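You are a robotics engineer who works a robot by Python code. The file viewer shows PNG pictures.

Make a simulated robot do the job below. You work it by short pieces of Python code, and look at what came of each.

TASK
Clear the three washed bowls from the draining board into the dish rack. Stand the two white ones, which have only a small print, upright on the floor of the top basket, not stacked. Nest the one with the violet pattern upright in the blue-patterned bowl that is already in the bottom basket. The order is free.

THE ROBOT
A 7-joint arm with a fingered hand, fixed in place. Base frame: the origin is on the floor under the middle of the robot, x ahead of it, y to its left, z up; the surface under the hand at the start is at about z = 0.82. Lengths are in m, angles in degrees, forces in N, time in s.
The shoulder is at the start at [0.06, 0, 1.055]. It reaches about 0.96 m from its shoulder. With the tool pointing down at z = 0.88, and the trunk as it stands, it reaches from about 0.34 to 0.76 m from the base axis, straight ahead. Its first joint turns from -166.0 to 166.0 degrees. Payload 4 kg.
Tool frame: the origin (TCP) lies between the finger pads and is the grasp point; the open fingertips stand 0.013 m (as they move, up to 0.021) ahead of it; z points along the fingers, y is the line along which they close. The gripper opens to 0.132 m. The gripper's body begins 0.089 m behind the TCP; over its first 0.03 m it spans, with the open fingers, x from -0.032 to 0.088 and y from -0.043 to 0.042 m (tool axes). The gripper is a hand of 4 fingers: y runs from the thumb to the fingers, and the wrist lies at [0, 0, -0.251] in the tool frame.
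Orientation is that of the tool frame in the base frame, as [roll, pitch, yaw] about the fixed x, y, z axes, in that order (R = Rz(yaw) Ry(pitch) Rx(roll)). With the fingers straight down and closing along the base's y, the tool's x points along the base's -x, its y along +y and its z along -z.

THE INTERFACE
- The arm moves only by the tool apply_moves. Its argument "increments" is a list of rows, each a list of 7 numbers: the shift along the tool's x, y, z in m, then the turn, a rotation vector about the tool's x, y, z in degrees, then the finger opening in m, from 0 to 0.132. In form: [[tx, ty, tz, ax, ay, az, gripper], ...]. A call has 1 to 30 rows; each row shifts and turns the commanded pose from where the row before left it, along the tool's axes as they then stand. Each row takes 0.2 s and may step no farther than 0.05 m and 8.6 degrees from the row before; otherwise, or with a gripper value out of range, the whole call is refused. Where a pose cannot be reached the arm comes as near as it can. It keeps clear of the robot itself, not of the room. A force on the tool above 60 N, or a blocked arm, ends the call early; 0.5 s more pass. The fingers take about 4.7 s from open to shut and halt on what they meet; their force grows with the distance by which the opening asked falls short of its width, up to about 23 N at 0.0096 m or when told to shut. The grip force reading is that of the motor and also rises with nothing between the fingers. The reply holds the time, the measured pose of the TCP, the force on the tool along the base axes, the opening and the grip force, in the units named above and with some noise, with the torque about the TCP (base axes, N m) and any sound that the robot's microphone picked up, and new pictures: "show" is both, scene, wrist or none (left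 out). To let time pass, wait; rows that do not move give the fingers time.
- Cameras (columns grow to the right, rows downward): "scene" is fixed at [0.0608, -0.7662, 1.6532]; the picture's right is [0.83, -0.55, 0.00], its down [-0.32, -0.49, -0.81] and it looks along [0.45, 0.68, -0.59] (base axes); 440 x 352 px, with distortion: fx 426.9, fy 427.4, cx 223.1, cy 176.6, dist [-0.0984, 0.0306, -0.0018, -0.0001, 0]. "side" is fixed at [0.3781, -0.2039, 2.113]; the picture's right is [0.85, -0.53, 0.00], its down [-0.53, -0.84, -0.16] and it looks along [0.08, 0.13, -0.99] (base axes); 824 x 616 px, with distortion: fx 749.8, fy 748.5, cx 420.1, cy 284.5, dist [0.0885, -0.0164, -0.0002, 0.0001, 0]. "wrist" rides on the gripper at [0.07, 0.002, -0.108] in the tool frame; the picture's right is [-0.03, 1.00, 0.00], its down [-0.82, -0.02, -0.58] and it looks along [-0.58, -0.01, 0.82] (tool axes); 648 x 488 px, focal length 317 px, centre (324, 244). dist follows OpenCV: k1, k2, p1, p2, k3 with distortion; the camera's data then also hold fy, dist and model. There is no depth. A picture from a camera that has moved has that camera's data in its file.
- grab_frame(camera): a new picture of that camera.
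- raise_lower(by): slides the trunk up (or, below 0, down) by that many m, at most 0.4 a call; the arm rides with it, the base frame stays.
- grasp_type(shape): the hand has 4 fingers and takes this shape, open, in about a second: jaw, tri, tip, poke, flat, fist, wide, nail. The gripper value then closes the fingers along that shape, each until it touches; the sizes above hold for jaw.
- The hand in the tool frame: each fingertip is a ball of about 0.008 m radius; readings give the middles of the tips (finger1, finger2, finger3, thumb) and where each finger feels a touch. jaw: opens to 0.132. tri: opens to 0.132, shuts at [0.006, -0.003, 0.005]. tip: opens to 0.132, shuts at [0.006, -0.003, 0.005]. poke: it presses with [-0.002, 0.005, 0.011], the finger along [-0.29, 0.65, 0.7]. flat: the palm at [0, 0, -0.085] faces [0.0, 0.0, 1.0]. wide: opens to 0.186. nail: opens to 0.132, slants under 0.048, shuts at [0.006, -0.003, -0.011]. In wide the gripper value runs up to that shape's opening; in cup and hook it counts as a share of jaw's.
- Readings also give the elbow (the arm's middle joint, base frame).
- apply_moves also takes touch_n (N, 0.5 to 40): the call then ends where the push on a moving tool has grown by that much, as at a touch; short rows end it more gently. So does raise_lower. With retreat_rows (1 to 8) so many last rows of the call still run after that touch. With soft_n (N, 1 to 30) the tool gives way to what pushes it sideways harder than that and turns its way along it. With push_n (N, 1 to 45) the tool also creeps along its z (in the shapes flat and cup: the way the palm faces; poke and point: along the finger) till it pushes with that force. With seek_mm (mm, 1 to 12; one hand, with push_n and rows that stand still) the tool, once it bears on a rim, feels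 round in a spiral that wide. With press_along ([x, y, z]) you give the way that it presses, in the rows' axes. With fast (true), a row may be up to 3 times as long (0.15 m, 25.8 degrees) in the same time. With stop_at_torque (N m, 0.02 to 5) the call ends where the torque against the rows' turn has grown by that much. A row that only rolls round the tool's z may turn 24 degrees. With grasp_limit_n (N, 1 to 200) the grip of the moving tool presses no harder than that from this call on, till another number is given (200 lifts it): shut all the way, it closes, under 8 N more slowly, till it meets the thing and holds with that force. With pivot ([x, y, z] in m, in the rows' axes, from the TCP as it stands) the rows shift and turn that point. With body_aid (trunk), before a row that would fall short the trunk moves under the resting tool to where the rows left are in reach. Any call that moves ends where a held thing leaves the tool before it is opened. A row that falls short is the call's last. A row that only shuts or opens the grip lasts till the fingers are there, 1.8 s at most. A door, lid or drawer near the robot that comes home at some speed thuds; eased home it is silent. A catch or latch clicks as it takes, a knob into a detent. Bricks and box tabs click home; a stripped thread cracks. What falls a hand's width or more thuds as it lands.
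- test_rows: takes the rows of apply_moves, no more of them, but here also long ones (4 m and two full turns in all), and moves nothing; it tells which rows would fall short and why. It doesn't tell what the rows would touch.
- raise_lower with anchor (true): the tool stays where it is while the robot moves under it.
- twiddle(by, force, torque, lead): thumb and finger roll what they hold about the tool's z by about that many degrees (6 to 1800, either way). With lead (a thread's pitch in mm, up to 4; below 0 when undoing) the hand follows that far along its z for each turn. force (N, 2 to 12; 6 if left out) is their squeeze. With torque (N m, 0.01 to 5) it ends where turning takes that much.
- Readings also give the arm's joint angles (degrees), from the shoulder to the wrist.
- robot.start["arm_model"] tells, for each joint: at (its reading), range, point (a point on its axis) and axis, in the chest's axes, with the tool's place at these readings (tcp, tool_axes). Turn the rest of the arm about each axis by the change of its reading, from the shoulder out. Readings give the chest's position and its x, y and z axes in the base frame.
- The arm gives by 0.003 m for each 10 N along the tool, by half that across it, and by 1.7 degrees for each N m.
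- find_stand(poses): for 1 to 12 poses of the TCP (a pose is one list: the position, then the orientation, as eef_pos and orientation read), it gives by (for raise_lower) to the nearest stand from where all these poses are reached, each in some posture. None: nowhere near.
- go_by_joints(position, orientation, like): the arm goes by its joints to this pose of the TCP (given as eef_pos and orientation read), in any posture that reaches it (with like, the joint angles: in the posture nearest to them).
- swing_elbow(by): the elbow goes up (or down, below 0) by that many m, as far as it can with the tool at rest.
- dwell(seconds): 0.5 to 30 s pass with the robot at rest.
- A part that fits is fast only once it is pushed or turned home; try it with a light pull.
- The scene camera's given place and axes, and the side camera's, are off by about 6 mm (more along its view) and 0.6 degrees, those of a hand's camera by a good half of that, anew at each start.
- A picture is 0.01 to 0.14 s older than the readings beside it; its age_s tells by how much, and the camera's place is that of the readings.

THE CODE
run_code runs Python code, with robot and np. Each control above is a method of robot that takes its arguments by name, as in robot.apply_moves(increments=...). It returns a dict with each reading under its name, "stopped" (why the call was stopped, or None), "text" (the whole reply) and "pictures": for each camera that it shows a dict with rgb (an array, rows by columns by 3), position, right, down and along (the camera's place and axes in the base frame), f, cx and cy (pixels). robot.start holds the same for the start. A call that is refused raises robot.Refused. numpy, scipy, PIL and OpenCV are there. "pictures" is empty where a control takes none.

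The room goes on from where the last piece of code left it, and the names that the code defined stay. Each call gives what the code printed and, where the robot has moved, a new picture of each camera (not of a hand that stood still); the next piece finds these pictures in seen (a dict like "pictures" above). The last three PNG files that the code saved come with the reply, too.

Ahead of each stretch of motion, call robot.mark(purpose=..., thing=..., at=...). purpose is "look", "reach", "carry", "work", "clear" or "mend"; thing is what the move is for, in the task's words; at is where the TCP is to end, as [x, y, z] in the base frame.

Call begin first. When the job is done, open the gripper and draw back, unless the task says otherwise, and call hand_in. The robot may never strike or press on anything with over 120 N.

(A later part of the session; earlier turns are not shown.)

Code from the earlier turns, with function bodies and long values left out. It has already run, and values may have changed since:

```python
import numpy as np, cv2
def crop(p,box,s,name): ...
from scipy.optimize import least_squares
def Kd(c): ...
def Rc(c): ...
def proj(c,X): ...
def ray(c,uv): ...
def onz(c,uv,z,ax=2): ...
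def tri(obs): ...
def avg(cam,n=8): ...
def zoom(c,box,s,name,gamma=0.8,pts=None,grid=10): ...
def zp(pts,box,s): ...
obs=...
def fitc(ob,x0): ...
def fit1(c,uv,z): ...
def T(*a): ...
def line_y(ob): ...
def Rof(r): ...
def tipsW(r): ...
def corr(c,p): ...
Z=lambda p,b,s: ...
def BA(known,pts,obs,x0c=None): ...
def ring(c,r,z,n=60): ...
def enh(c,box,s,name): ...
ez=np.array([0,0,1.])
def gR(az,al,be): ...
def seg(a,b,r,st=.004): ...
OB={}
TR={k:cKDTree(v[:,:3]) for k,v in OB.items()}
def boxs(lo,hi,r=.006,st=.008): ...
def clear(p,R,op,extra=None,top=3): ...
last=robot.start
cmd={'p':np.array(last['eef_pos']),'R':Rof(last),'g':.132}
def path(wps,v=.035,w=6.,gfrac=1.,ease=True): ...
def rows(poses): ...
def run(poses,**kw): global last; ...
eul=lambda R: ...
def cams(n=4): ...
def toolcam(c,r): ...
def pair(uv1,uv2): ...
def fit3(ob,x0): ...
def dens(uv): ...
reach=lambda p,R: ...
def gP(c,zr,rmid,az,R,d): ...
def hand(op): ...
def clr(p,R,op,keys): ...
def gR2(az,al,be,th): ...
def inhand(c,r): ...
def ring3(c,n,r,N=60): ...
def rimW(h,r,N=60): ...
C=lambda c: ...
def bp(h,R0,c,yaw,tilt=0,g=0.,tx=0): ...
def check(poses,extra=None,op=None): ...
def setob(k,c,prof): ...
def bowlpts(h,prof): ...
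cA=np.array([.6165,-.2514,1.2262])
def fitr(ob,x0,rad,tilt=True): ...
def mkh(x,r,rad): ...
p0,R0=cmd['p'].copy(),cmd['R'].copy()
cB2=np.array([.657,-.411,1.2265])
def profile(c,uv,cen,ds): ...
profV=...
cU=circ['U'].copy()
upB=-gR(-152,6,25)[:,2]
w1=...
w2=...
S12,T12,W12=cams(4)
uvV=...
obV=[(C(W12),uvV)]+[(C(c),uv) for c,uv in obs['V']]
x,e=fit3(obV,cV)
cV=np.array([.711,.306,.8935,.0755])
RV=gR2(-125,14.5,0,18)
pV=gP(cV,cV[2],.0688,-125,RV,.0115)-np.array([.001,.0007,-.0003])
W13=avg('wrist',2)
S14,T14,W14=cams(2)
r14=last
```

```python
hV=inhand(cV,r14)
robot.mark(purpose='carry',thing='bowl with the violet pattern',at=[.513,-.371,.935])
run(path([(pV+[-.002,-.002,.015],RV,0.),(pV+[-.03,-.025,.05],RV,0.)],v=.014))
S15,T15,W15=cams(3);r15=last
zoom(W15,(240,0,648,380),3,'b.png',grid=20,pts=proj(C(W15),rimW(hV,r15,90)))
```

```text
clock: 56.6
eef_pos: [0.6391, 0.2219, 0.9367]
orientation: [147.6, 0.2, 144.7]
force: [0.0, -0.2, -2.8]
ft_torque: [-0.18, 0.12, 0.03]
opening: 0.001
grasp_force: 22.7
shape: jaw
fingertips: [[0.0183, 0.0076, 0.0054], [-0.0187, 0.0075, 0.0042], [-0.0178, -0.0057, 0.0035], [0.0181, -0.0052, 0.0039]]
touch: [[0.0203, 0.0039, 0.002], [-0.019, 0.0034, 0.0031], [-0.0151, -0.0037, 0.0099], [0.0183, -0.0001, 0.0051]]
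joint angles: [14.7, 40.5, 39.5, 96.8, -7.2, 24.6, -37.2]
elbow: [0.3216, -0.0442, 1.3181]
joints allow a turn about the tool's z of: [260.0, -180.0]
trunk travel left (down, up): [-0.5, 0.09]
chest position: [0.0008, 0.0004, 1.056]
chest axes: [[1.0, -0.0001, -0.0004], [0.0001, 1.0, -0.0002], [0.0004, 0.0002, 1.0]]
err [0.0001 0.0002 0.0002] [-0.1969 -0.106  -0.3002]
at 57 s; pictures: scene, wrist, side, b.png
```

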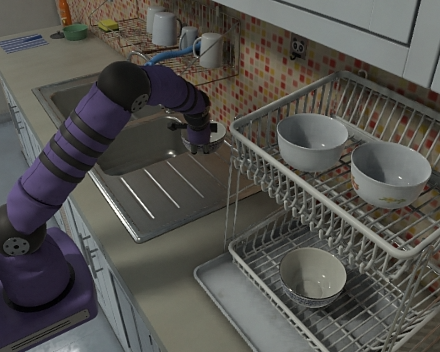

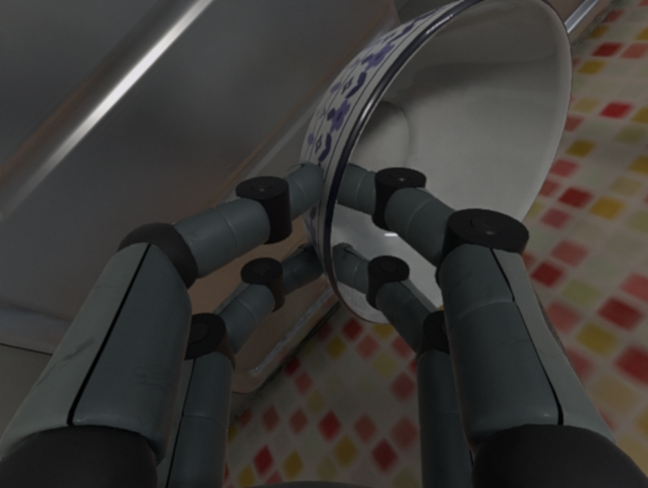

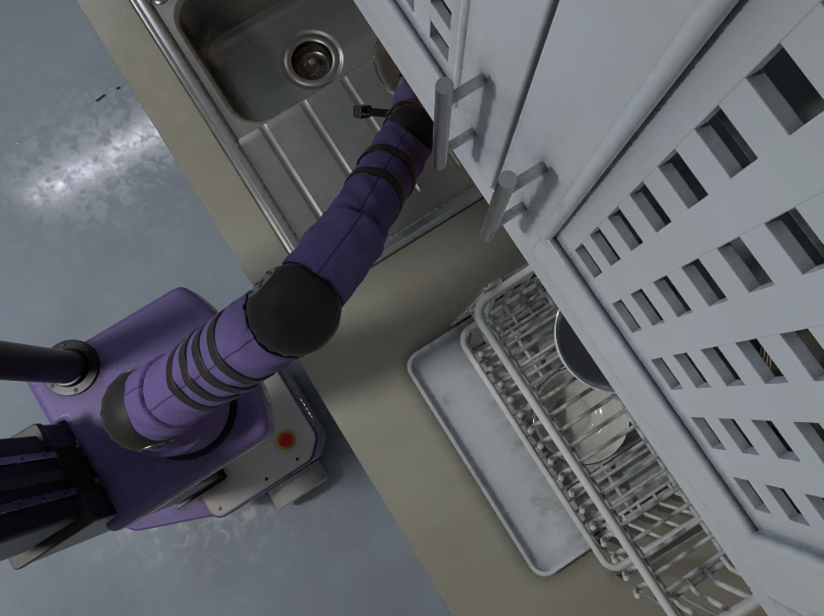

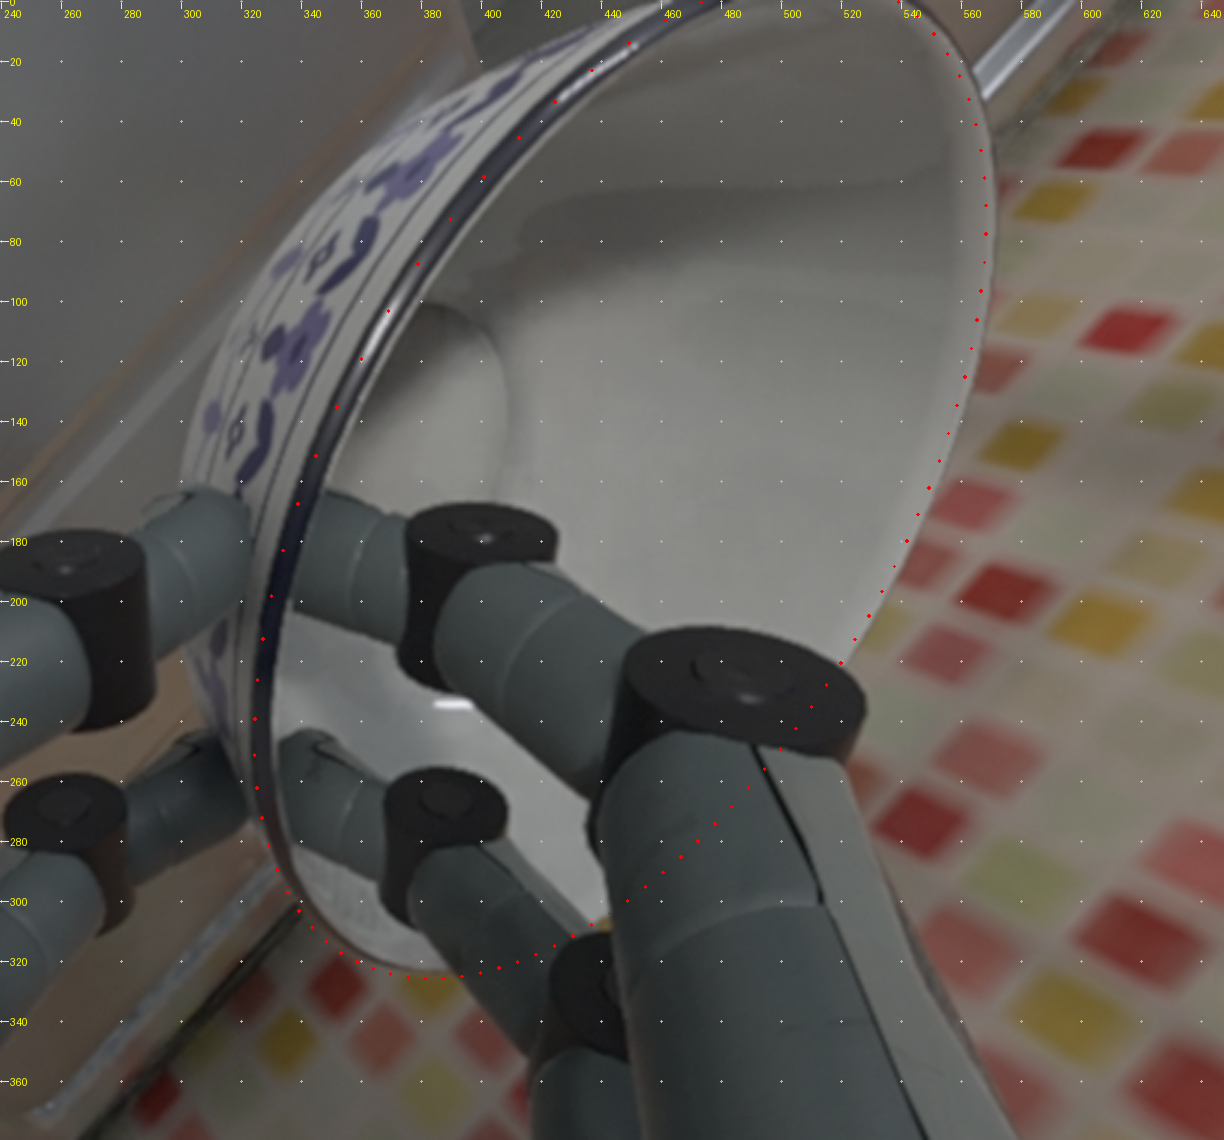

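```python
OB.pop('V');TR.pop('V');BP=bowlpts(hV,[(d,r+.0007) for d,r in profV])
wa=[bp(hV,RV,(.54,.18,.98),0),bp(hV,RV,(.425,.04,1.0),0),bp(hV,RV,(.39,-.12,1.012),-8),bp(hV,RV,(.42,-.26,1.02),-24),bp(hV,RV,(.50,-.337,1.017),-38)]
wb=[bp(hV,RV,(.556,-.347,1.003),-42),bp(hV,RV,(.578,-.347,.975),-42),bp(hV,RV,(.58,-.347,.953),-42)]
ps=path(wa+wb,v=.038);check(ps[:30],BP)
```

```text
0 [0.6269 0.215  0.9399] 0.51 [(0.103, 'fing', 'shelf'), (0.103, 'palm', 'shelf'), (0.118, 'cam', 'shelf')]
1 [0.6031 0.2008 0.9464] 0.485 [(0.111, 'fing', 'shelf'), (0.119, 'palm', 'shelf'), (0.131, 'bowl', 'shelf')]
2 [0.5729 0.1808 0.9543] 0.455 [(0.123, 'bowl', 'shelf'), (0.128, 'fing', 'shelf'), (0.144, 'wrist', 'posts')]
3 [0.5437 0.1592 0.9616] 0.426 [(0.117, 'bowl', 'shelf'), (0.129, 'wrist', 'posts'), (0.14, 'wrist', 'toprail')]
4 [0.5156 0.136  0.9681] 0.399 [(0.119, 'wrist', 'posts'), (0.121, 'bowl', 'shelf'), (0.122, 'wrist', 'toprail')]
5 [0.4886 0.1113 0.9737] 0.374 [(0.11, 'wrist', 'toprail'), (0.115, 'wrist', 'posts'), (0.124, 'palm', 'posts')]
6 [0.4622 0.0858 0.9783] 0.352 [(0.105, 'wrist', 'toprail'), (0.112, 'palm', 'posts'), (0.117, 'wrist', 'posts')]
7 [0.4368 0.059  0.9824] 0.334 [(0.107, 'wrist', 'toprail'), (0.109, 'palm', 'posts'), (0.127, 'wrist', 'posts')]
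8 [0.4134 0.0306 0.9861] 0.32 [(0.111, 'palm', 'posts'), (0.115, 'wrist', 'toprail'), (0.127, 'wrist', 'hooks')]
9 [ 0.3931 -0.0002  0.9897] 0.314 [(0.11, 'bowl', 'posts'), (0.115, 'palm', 'posts'), (0.12, 'palm', 'hooks')]
10 [ 0.3774 -0.0335  0.9931] 0.317 [(0.088, 'bowl', 'posts'), (0.111, 'palm', 'hooks'), (0.123, 'fing', 'posts')]
11 [ 0.3636 -0.0677  0.9961] 0.323 [(0.069, 'bowl', 'posts'), (0.111, 'bowl', 'botrail'), (0.113, 'palm', 'hooks')]
12 [ 0.3519 -0.1028  0.9988] 0.333 [(0.054, 'bowl', 'posts'), (0.096, 'bowl', 'botrail'), (0.12, 'fing', 'posts')]
13 [ 0.3436 -0.1388  1.0014] 0.348 [(0.045, 'bowl', 'posts'), (0.085, 'bowl', 'botrail'), (0.126, 'palm', 'hooks')]
14 [ 0.3406 -0.1755  1.0039] 0.369 [(0.041, 'bowl', 'posts'), (0.077, 'bowl', 'botrail'), (0.129, 'fing', 'hooks')]
15 [ 0.3425 -0.2124  1.0068] 0.391 [(0.045, 'bowl', 'posts'), (0.075, 'bowl', 'botrail'), (0.127, 'fing', 'hooks')]
16 [ 0.347  -0.2491  1.0096] 0.414 [(0.059, 'bowl', 'posts'), (0.072, 'bowl', 'botrail'), (0.104, 'bowl', 'U')]
17 [ 0.3545 -0.2853  1.0115] 0.436 [(0.068, 'bowl', 'botrail'), (0.078, 'bowl', 'U'), (0.081, 'bowl', 'posts')]
18 [ 0.3693 -0.3173  1.0115] 0.456 [(0.054, 'bowl', 'U'), (0.061, 'bowl', 'botrail'), (0.105, 'bowl', 'posts')]
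19 [ 0.3963 -0.3424  1.0106] 0.476 [(0.026, 'bowl', 'U'), (0.057, 'bowl', 'botrail'), (0.087, 'fing', 'hooks')]
20 [ 0.4296 -0.358   1.0088] 0.493 [(0.023, 'bowl', 'U'), (0.055, 'bowl', 'botrail'), (0.062, 'palm', 'hooks')]
21 [ 0.4657 -0.3624  1.0023] 0.506 [(0.016, 'bowl', 'U'), (0.036, 'palm', 'hooks'), (0.049, 'fing', 'hooks')]
22 [ 0.4976 -0.3634  0.9846] 0.518 [(0.02, 'bowl', 'U'), (0.032, 'wrist', 'hooks'), (0.033, 'palm', 'hooks')]
23 [ 0.5085 -0.3634  0.959 ] 0.518 [(0.013, 'bowl', 'U'), (0.022, 'fing', 'U'), (0.037, 'wrist', 'hooks')]
24 [ 0.5094 -0.3634  0.9447] 0.516 [(0.008, 'bowl', 'U'), (0.008, 'fing', 'U'), (0.034, 'bowl', 'botrail')]
every row is in reach
fingertips at the last pose, as now bent (base frame): [[0.514, -0.343, 0.945], [0.522, -0.378, 0.946], [0.51, -0.381, 0.938], [0.503, -0.346, 0.939]]
at 57 s; pictures: scene, wrist, side
```

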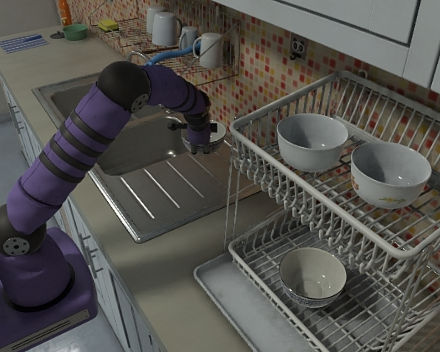

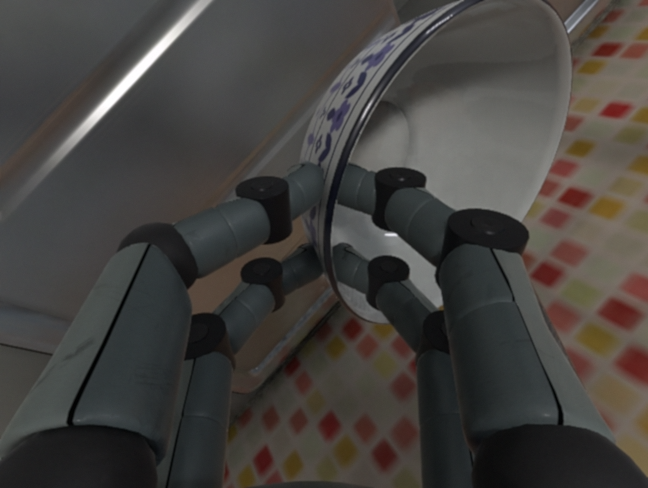

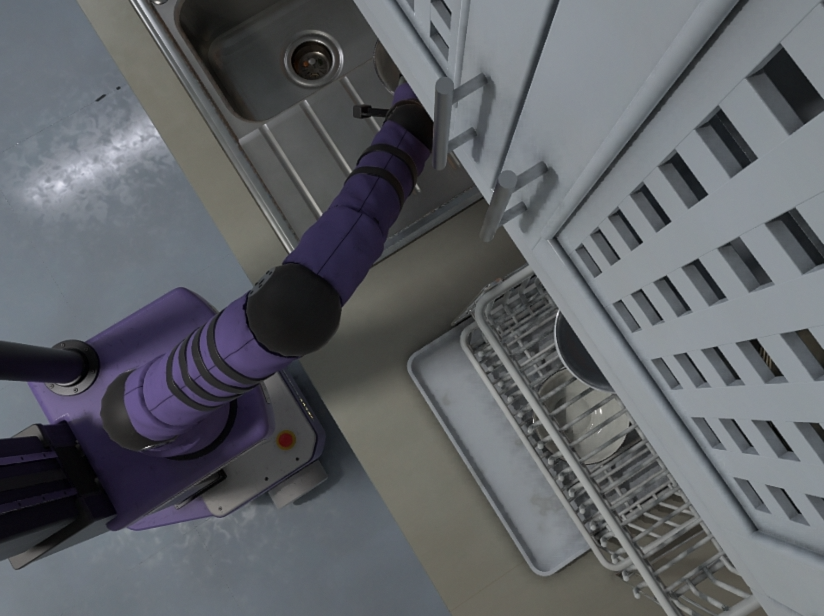

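```python
run(path(wa,v=.03))
S16,T16,W16=cams(3);r16=last
zoom(W16,(120,0,648,400),2,'a.png',grid=20,gamma=.65,pts=proj(C(W16),np.r_[rimW(hV,r16,90),ring3(cU[:3],ez,cU[3])]))
zoom(S16,(160,130,400,340),5,'b.png',grid=20,pts=proj(C(S16),np.r_[rimW(hV,r16),ring3(cU[:3],ez,cU[3])]))
zoom(T16,(440,330,660,530),5,'c.png',grid=20,pts=proj(C(T16),np.r_[rimW(hV,r16),ring3(cU[:3],ez,cU[3])]))
```

```text
clock: 62.6
eef_pos: [0.4314, -0.3591, 1.0089]
orientation: [147.8, -0.1, 106.9]
force: [0.7, -0.2, -3.4]
ft_torque: [-0.08, 0.22, -0.02]
opening: 0.001
grasp_force: 23.0
shape: jaw
fingertips: [[0.0183, 0.0076, 0.0054], [-0.0187, 0.0075, 0.0042], [-0.0178, -0.0057, 0.0035], [0.0197, -0.0049, 0.0036]]
touch: [[0.0198, 0.0037, 0.0037], [-0.0183, 0.0042, 0.0027], [-0.0147, -0.0025, 0.0104], [0.0186, -0.0006, 0.006]]
joint angles: [105.5, 39.3, 67.6, 103.1, -9.7, 44.7, -59.2]
elbow: [0.027, -0.2486, 1.3321]
joints allow a turn about the tool's z of: [270.0, -150.0]
trunk travel left (down, up): [-0.5, 0.09]
chest position: [0.0007, 0.0001, 1.0558]
chest axes: [[1.0, -0.0002, -0.0003], [0.0002, 1.0, 0.0001], [0.0003, -0.0001, 1.0]]
err [ 0.0007 -0.0009  0.0002] [ 0.0082  0.3161 -0.0997]
at 63 s; pictures: scene, wrist, side, a.png, b.png, c.png
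```

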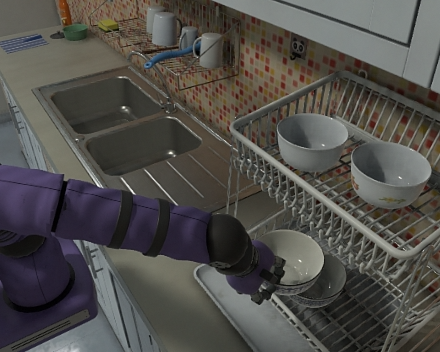

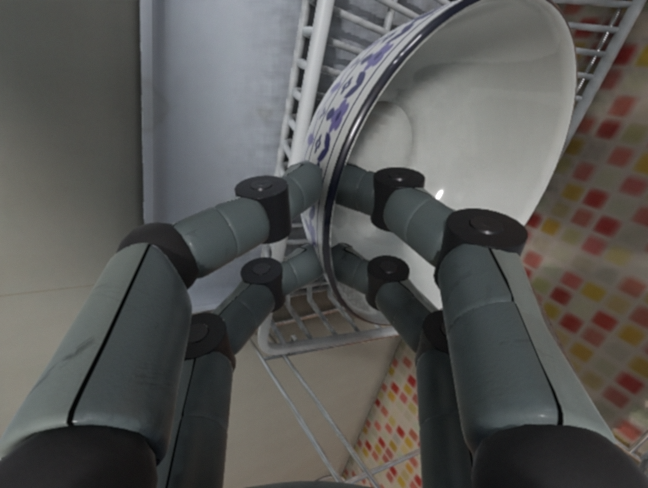

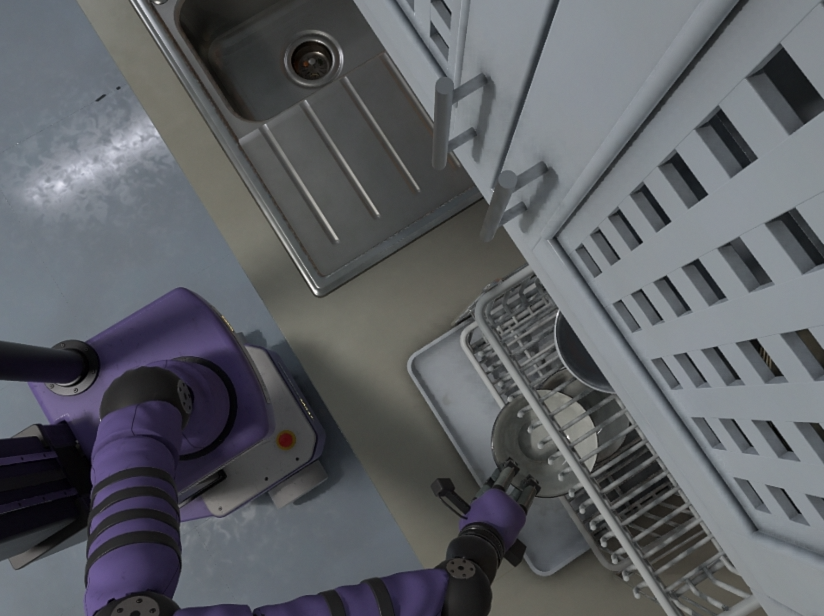

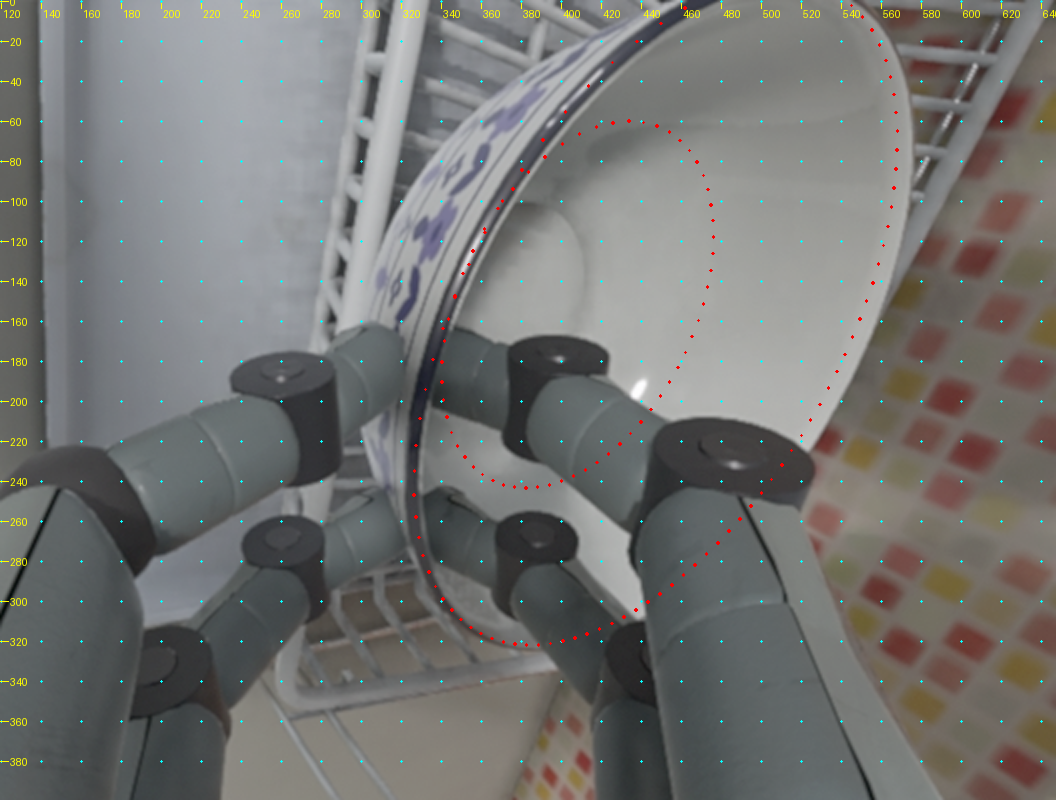

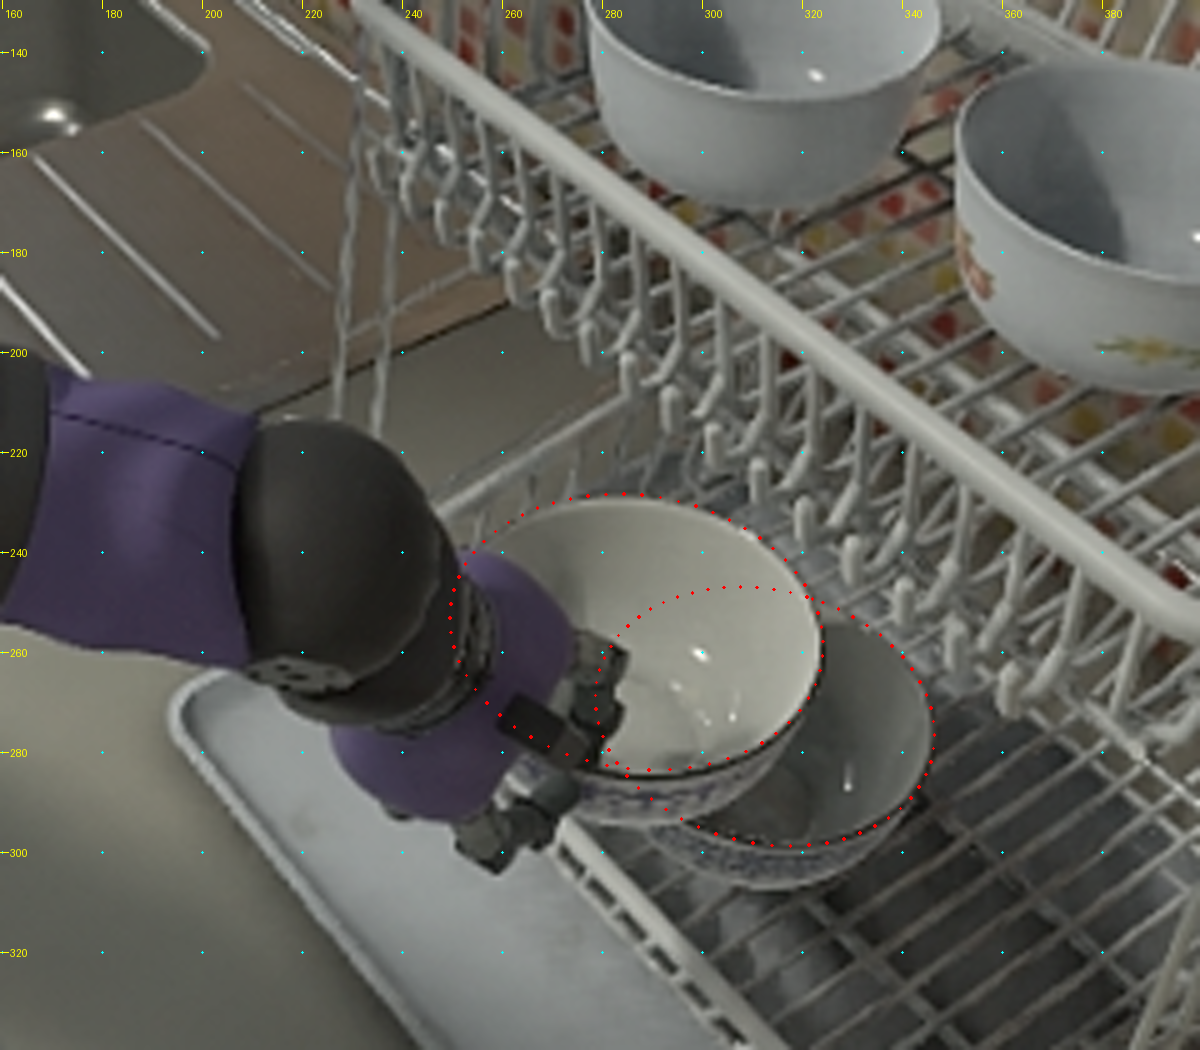

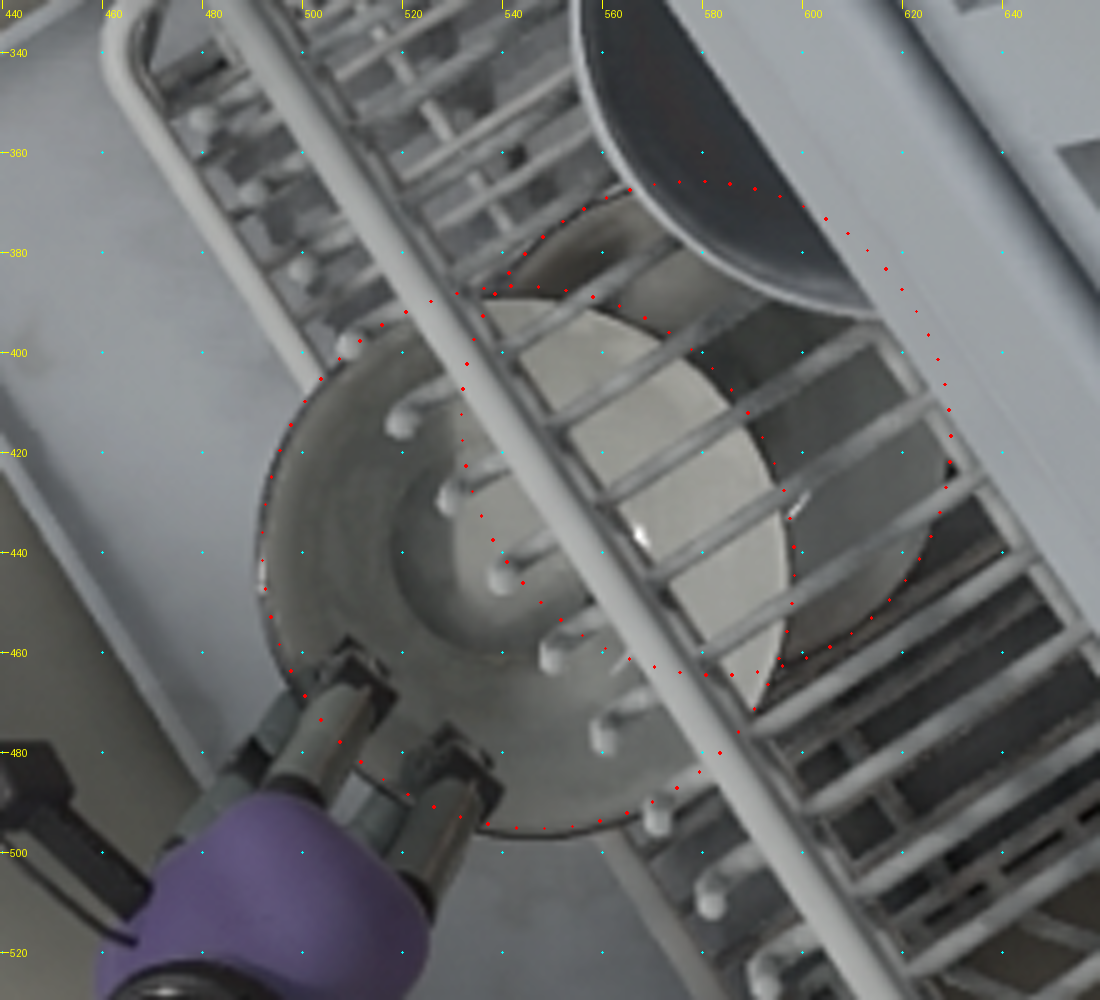

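```python
ob16=[(C(W16),zp([(680,2),(590,85),(510,180),(450,290),(415,400),(405,500),(420,580),(470,635),(530,650),(600,637),(815,440),(875,320),(912,190),(908,90),(870,5)],(120,0),2)),
(C(S16),zp([(480,545),(540,510),(620,494),(700,507),(770,548),(812,600),(825,660),(800,722),(740,763),(660,777),(590,768)],(160,130),5)),
(C(T16),zp([(300,700),(262,620),(254,545),(275,450),(320,378),(400,315),(510,294),(610,312),(690,365),(765,455),(790,560),(778,660),(620,822),(545,838),(480,832),(370,778)],(440,330),5))]
c0=np.array(r16['eef_pos'])+Rof(r16)@hV['c'];print(c0)
x,e=fitr(ob16,c0,.0755);print(x,e);print(fitr(ob16[:1],c0,.0755),fitr(ob16[1:],c0,.0755))
print('U',fitr([(C(c),uv) for c,uv in obs['U'][:2]],cU,.0757),fitr([(C(c),uv) for c,uv in obs['U']],cU,.0757))
hV,RVl=mkh(x,r16,.0755);BP=bowlpts(hV,[(d,r+.0007) for d,r in profV])
wb=[bp(hV,RVl,(.556,-.346,1.006),-4),bp(hV,RVl,(.577,-.3465,.98),-4),bp(hV,RVl,(.5795,-.3465,.956),-4)]
ps=path(wb,v=.016);check(ps,BP)
run(ps)
S17,T17,W17=cams(3);r17=last
print(np.array(r17['eef_pos'])+Rof(r17)@hV['c'],Rof(r17)@hV['n'])
zoom(W17,(200,0,648,400),2,'a.png',grid=20,gamma=.65,pts=proj(C(W17),np.r_[rimW(hV,r17,90),ring3(cU[:3],ez,cU[3])]))
zoom(S17,(250,215,370,325),9,'b.png',grid=20,pts=proj(C(S17),np.r_[rimW(hV,r17),ring3(cU[:3],ez,cU[3])]))
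zoom(T17,(500,340,660,500),6,'c.png',grid=20,pts=proj(C(T17),np.r_[rimW(hV,r17)]))
```

```text
[ 0.5008 -0.338   1.0168]
[ 0.4982 -0.3385  1.0195 -0.03   -0.0152] 0.9196380847703703
(array([ 0.4984, -0.3383,  1.0196, -0.031 , -0.0124]), np.float64(1.012573280455926)) (array([ 0.4983, -0.339 ,  1.0168, -0.0343, -0.0086]), np.float64(0.4962703251167624))
U (array([ 0.58  , -0.347 ,  0.9205, -0.0117, -0.0041]), np.float64(0.8042002029542041)) (array([ 0.5799, -0.3472,  0.9211, -0.0038, -0.0197]), np.float64(0.7445821601911515))
0 [ 0.4361 -0.3587  1.0087] 0.496 [(0.024, 'bowl', 'U'), (0.056, 'bowl', 'botrail'), (0.056, 'palm', 'hooks')]
1 [ 0.4469 -0.3595  1.0079] 0.5 [(0.023, 'bowl', 'U'), (0.047, 'palm', 'hooks'), (0.053, 'fing', 'hooks')]
2 [ 0.4608 -0.3606  1.0059] 0.507 [(0.02, 'bowl', 'U'), (0.035, 'palm', 'hooks'), (0.046, 'fing', 'hooks')]
3 [ 0.4744 -0.3614  1.0025] 0.513 [(0.017, 'bowl', 'U'), (0.026, 'palm', 'hooks'), (0.039, 'wrist', 'hooks')]
4 [ 0.4876 -0.362   0.9977] 0.519 [(0.02, 'bowl', 'U'), (0.021, 'palm', 'hooks'), (0.029, 'wrist', 'hooks')]
5 [ 0.4987 -0.3623  0.9891] 0.523 [(0.023, 'wrist', 'hooks'), (0.024, 'bowl', 'U'), (0.026, 'palm', 'hooks')]
6 [ 0.5066 -0.3625  0.9775] 0.525 [(0.021, 'bowl', 'U'), (0.022, 'wrist', 'hooks'), (0.036, 'palm', 'hooks')]
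7 [ 0.5099 -0.3625  0.9639] 0.523 [(0.015, 'bowl', 'U'), (0.026, 'wrist', 'hooks'), (0.027, 'fing', 'U')]
8 [ 0.5109 -0.3625  0.9531] 0.522 [(0.011, 'bowl', 'U'), (0.016, 'fing', 'U'), (0.031, 'wrist', 'hooks')]
9 [ 0.5111 -0.3625  0.9477] 0.521 [(0.008, 'bowl', 'U'), (0.01, 'fing', 'U'), (0.033, 'wrist', 'hooks')]
every row is in reach
fingertips at the last pose, as now bent (base frame): [[0.516, -0.342, 0.948], [0.524, -0.378, 0.949], [0.512, -0.38, 0.942], [0.505, -0.344, 0.942]]
clock: 65.2
eef_pos: [0.511, -0.3624, 0.9489]
orientation: [149.4, 0.3, 102.8]
force: [0.2, -0.5, -2.8]
ft_torque: [-0.04, 0.21, -0.03]
opening: 0.0006
grasp_force: 23.2
shape: jaw
fingertips: [[0.0183, 0.0076, 0.0054], [-0.0187, 0.0075, 0.0042], [-0.0178, -0.0057, 0.0035], [0.0187, -0.0063, 0.0047]]
touch: [[0.0197, 0.0043, 0.0027], [-0.0184, 0.004, 0.003], [-0.0141, -0.0035, 0.0101], [0.0172, -0.0015, 0.0066]]
joint angles: [86.3, 44.4, 54.4, 97.3, -15.2, 36.2, -48.7]
elbow: [0.1079, -0.2708, 1.3033]
joints allow a turn about the tool's z of: [270.0, -160.0]
trunk travel left (down, up): [-0.5, 0.09]
chest position: [0.0007, 0.0, 1.0558]
chest axes: [[1.0, -0.0001, -0.0003], [0.0001, 1.0, 0.0002], [0.0003, -0.0002, 1.0]]
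err [-0.0001  0.0001  0.0012] [ 0.0034 -0.3053 -0.1008]
[ 0.5794 -0.3465  0.9576] [-0.0053 -0.0001  1.    ]
at 65 s; pictures: scene, wrist, side, a.png, b.png, c.png
```

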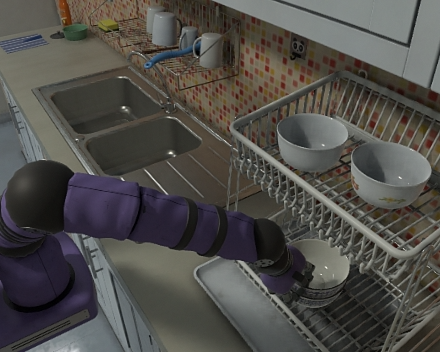

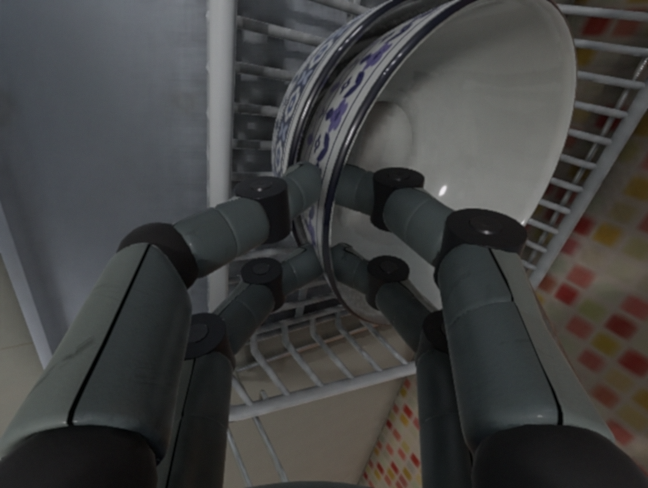

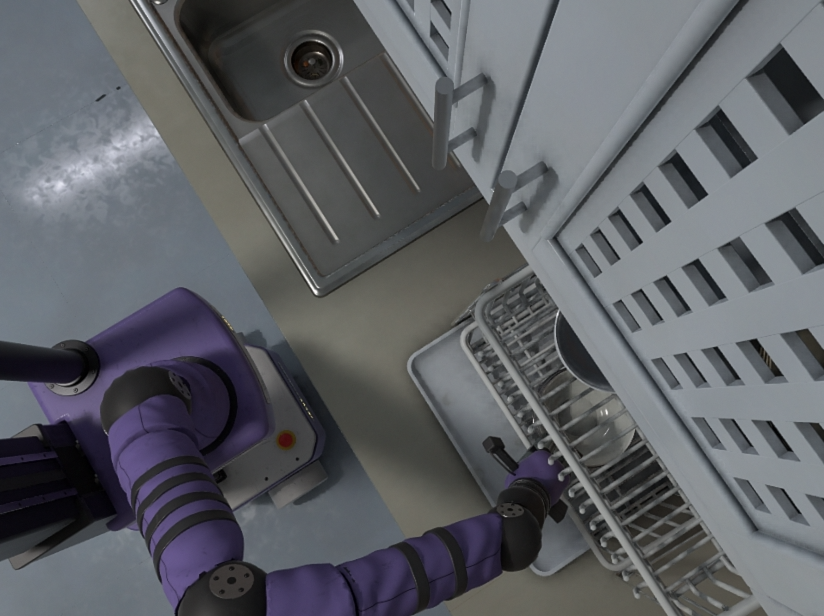

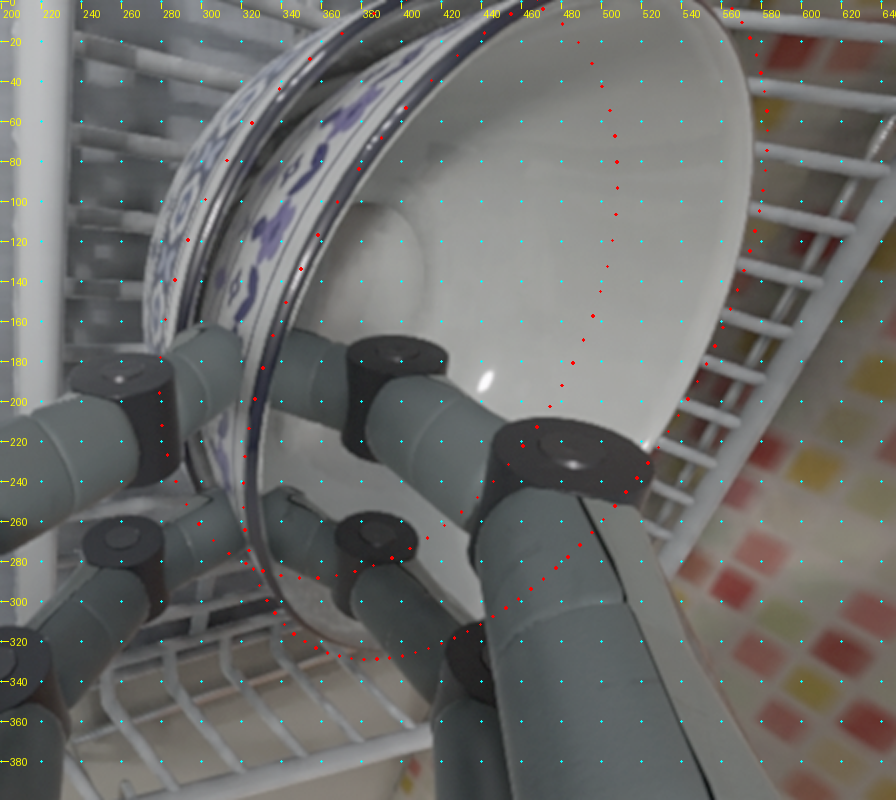

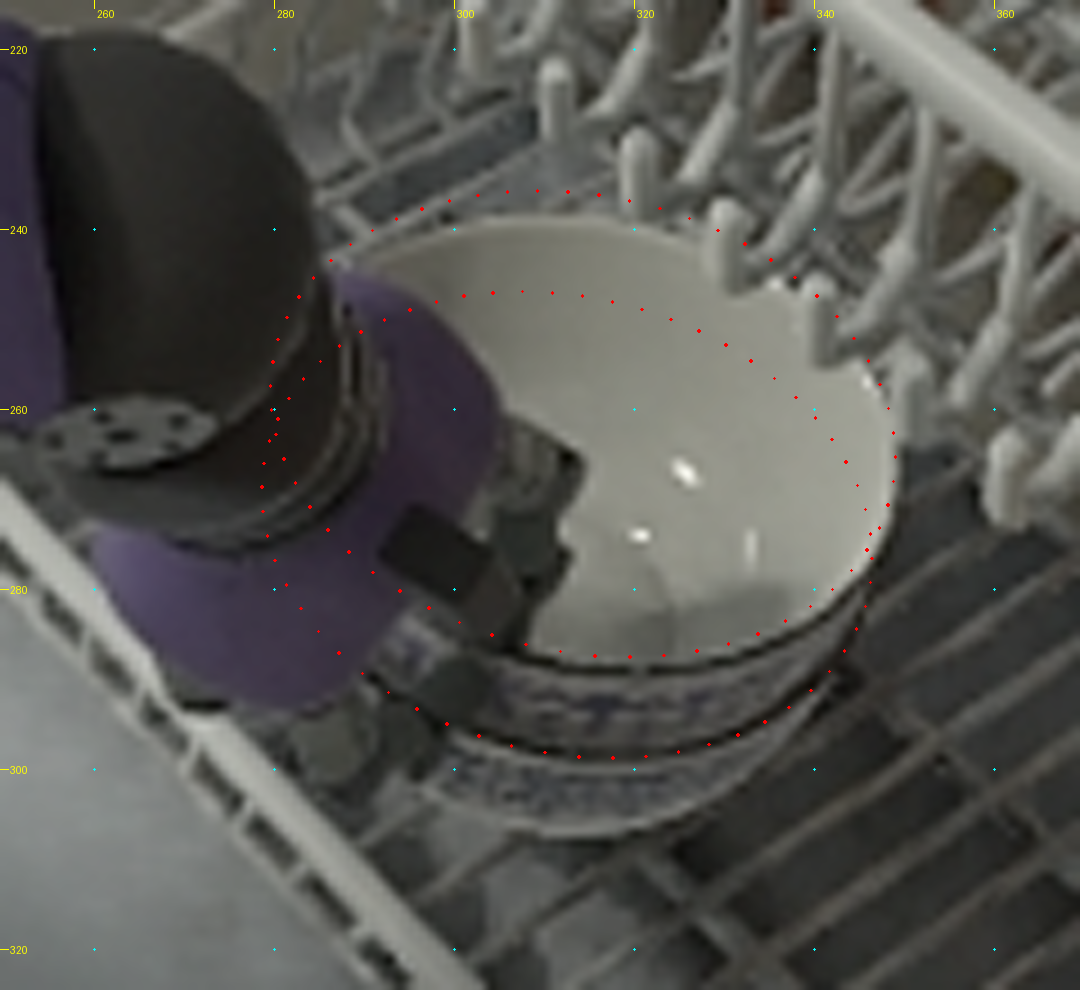

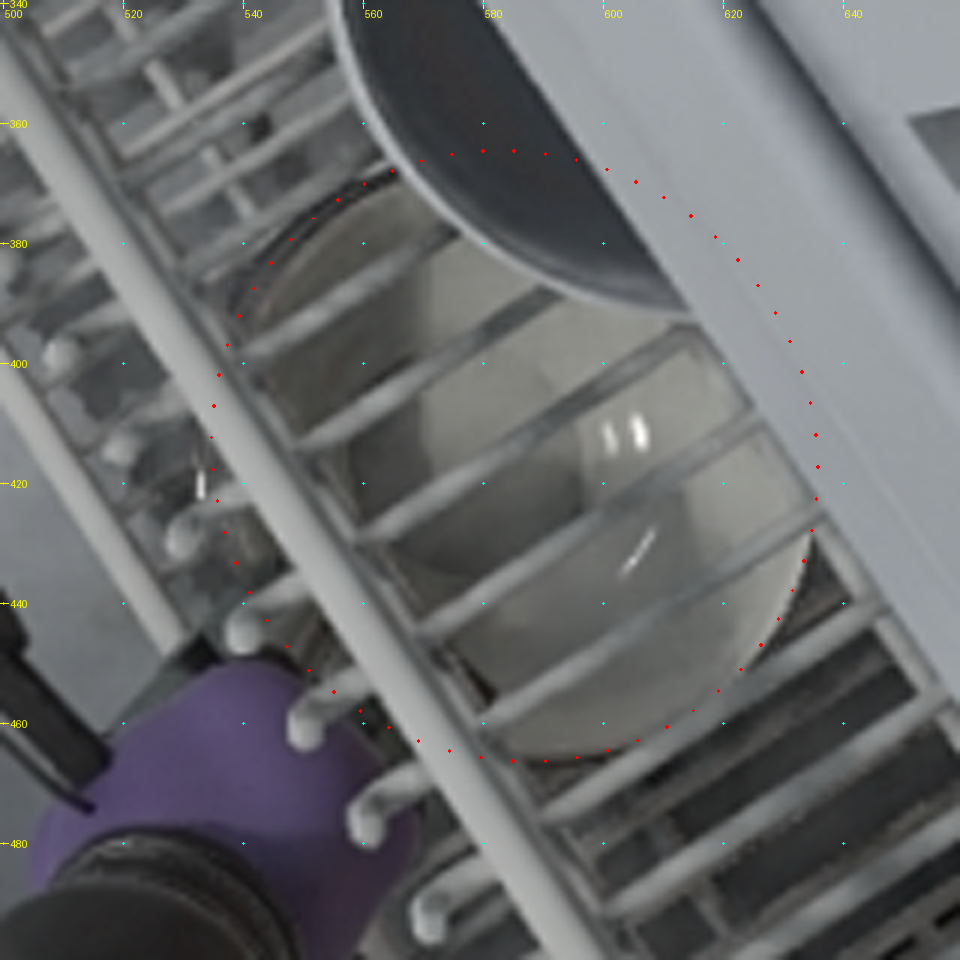

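```python
ob17=[(C(W17),ob16[0][1]),
(C(S17),zp([(380,250),(460,222),(550,213),(660,228),(780,282),(868,375),(900,470),(880,555),(820,625),(730,663),(630,675),(540,662)],(250,215),9)),
(C(T17),zp([(242,320),(280,255),(340,203),(395,175),(815,535),(795,600),(755,672),(610,755),(540,765)],(500,340),6))]
print('V',fitr(ob17[:1],[.58,-.347,.955],.0755),fitr(ob17[1:],[.58,-.347,.955],.0755))
uvU=zp([(390,2),(310,55),(245,135),(200,225),(176,325),(186,470),(198,495)],(200,0),2)
for z in(.918,.921,.924): 
    X=onz(C(W17),uvU,z)[:,:2];r=least_squares(lambda p:np.linalg.norm(X-p,axis=1)-.0757,cU[:2]);print('U',z,r.x,r.fun.std())
print([np.round(robot.grab_frame(camera='wrist')['pictures']['wrist']['position'],4) for i in range(4)],W17['position'],np.array(r17['eef_pos'])+Rof(r17)@[.07,.002,-.108])
print(tipsW(r17))
```

```text
V (array([ 0.5814, -0.3467,  0.9546, -0.002 ,  0.0046]), np.float64(1.012338208821515)) (array([ 0.5804, -0.3485,  0.9518, -0.0054,  0.0179]), np.float64(0.3152934960862843))
U 0.918 [ 0.5836 -0.3448] 0.00025320657000917784
U 0.921 [ 0.5823 -0.3442] 0.00034339197521155584
U 0.924 [ 0.5811 -0.3437] 0.0005457343402559465
[array([ 0.4446, -0.3055,  1.0412]), array([ 0.4446, -0.3055,  1.0412]), array([ 0.4446, -0.3055,  1.0412]), array([ 0.4446, -0.3055,  1.0412])] [ 0.4446 -0.3055  1.0412] [ 0.4435 -0.3055  1.0425]
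[[ 0.516  -0.3425  0.948 ]
 [ 0.5235 -0.3787  0.9492]
 [ 0.5119 -0.3805  0.9431]
 [ 0.5039 -0.3449  0.9415]]
at 65 s; pictures: none, as the robot has not moved
```

```python
p0,R0=cmd['p'].copy(),cmd['R'].copy()
run(path([(p0+[0,.002,-.006],R0,0.),(p0+[0,.002,-.018],R0,0.)],v=.002,ease=False),touch_n=2.)
S18,T18,W18=cams(3);r18=last
print(np.array(r18['eef_pos'])-np.array(r17['eef_pos']),W18['position']-W17['position'])
zoom(W18,(200,0,520,340),3,'a.png',grid=20,gamma=.65)
zoom(S18,(250,215,370,325),9,'b.png',grid=20,pts=proj(C(S18),np.r_[ring3(cU[:3],ez,cU[3])]))
```

```text
clock: 67.2
eef_pos: [0.5124, -0.3608, 0.9394]
orientation: [149.6, 0.3, 102.7]
force: [-1.1, 0.3, -1.3]
ft_torque: [-0.03, 0.26, 0.0]
opening: 0.0006
grasp_force: 22.9
shape: jaw
fingertips: [[0.0183, 0.0076, 0.0054], [-0.0187, 0.0075, 0.0042], [-0.0178, -0.0057, 0.0035], [0.0187, -0.0063, 0.0047]]
touch: [[0.0198, 0.0036, 0.003], [-0.0192, 0.0034, 0.0031], [-0.0161, -0.0033, 0.0098], [0.0186, -0.0008, 0.0058]]
joint angles: [85.9, 44.9, 53.8, 98.0, -15.5, 35.0, -48.6]
elbow: [0.1115, -0.2759, 1.3014]
joints allow a turn about the tool's z of: [270.0, -160.0]
trunk travel left (down, up): [-0.5, 0.09]
chest position: [0.0006, 0.0001, 1.0558]
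chest axes: [[1.0, -0.0002, -0.0002], [0.0002, 1.0, 0.0001], [0.0002, -0.0001, 1.0]]
stopped in row 7: the force on the tool changed by as much as was asked; the commanded pose now lies on the row's line, as far along as the tool got
err [ 0.0013 -0.0003  0.0097] [-0.0412 -0.1103 -0.2018]
[ 0.0014  0.0016 -0.0095] [-0.0015  0.0032 -0.0082]
at 67 s; pictures: scene, wrist, side, a.png, b.png
```

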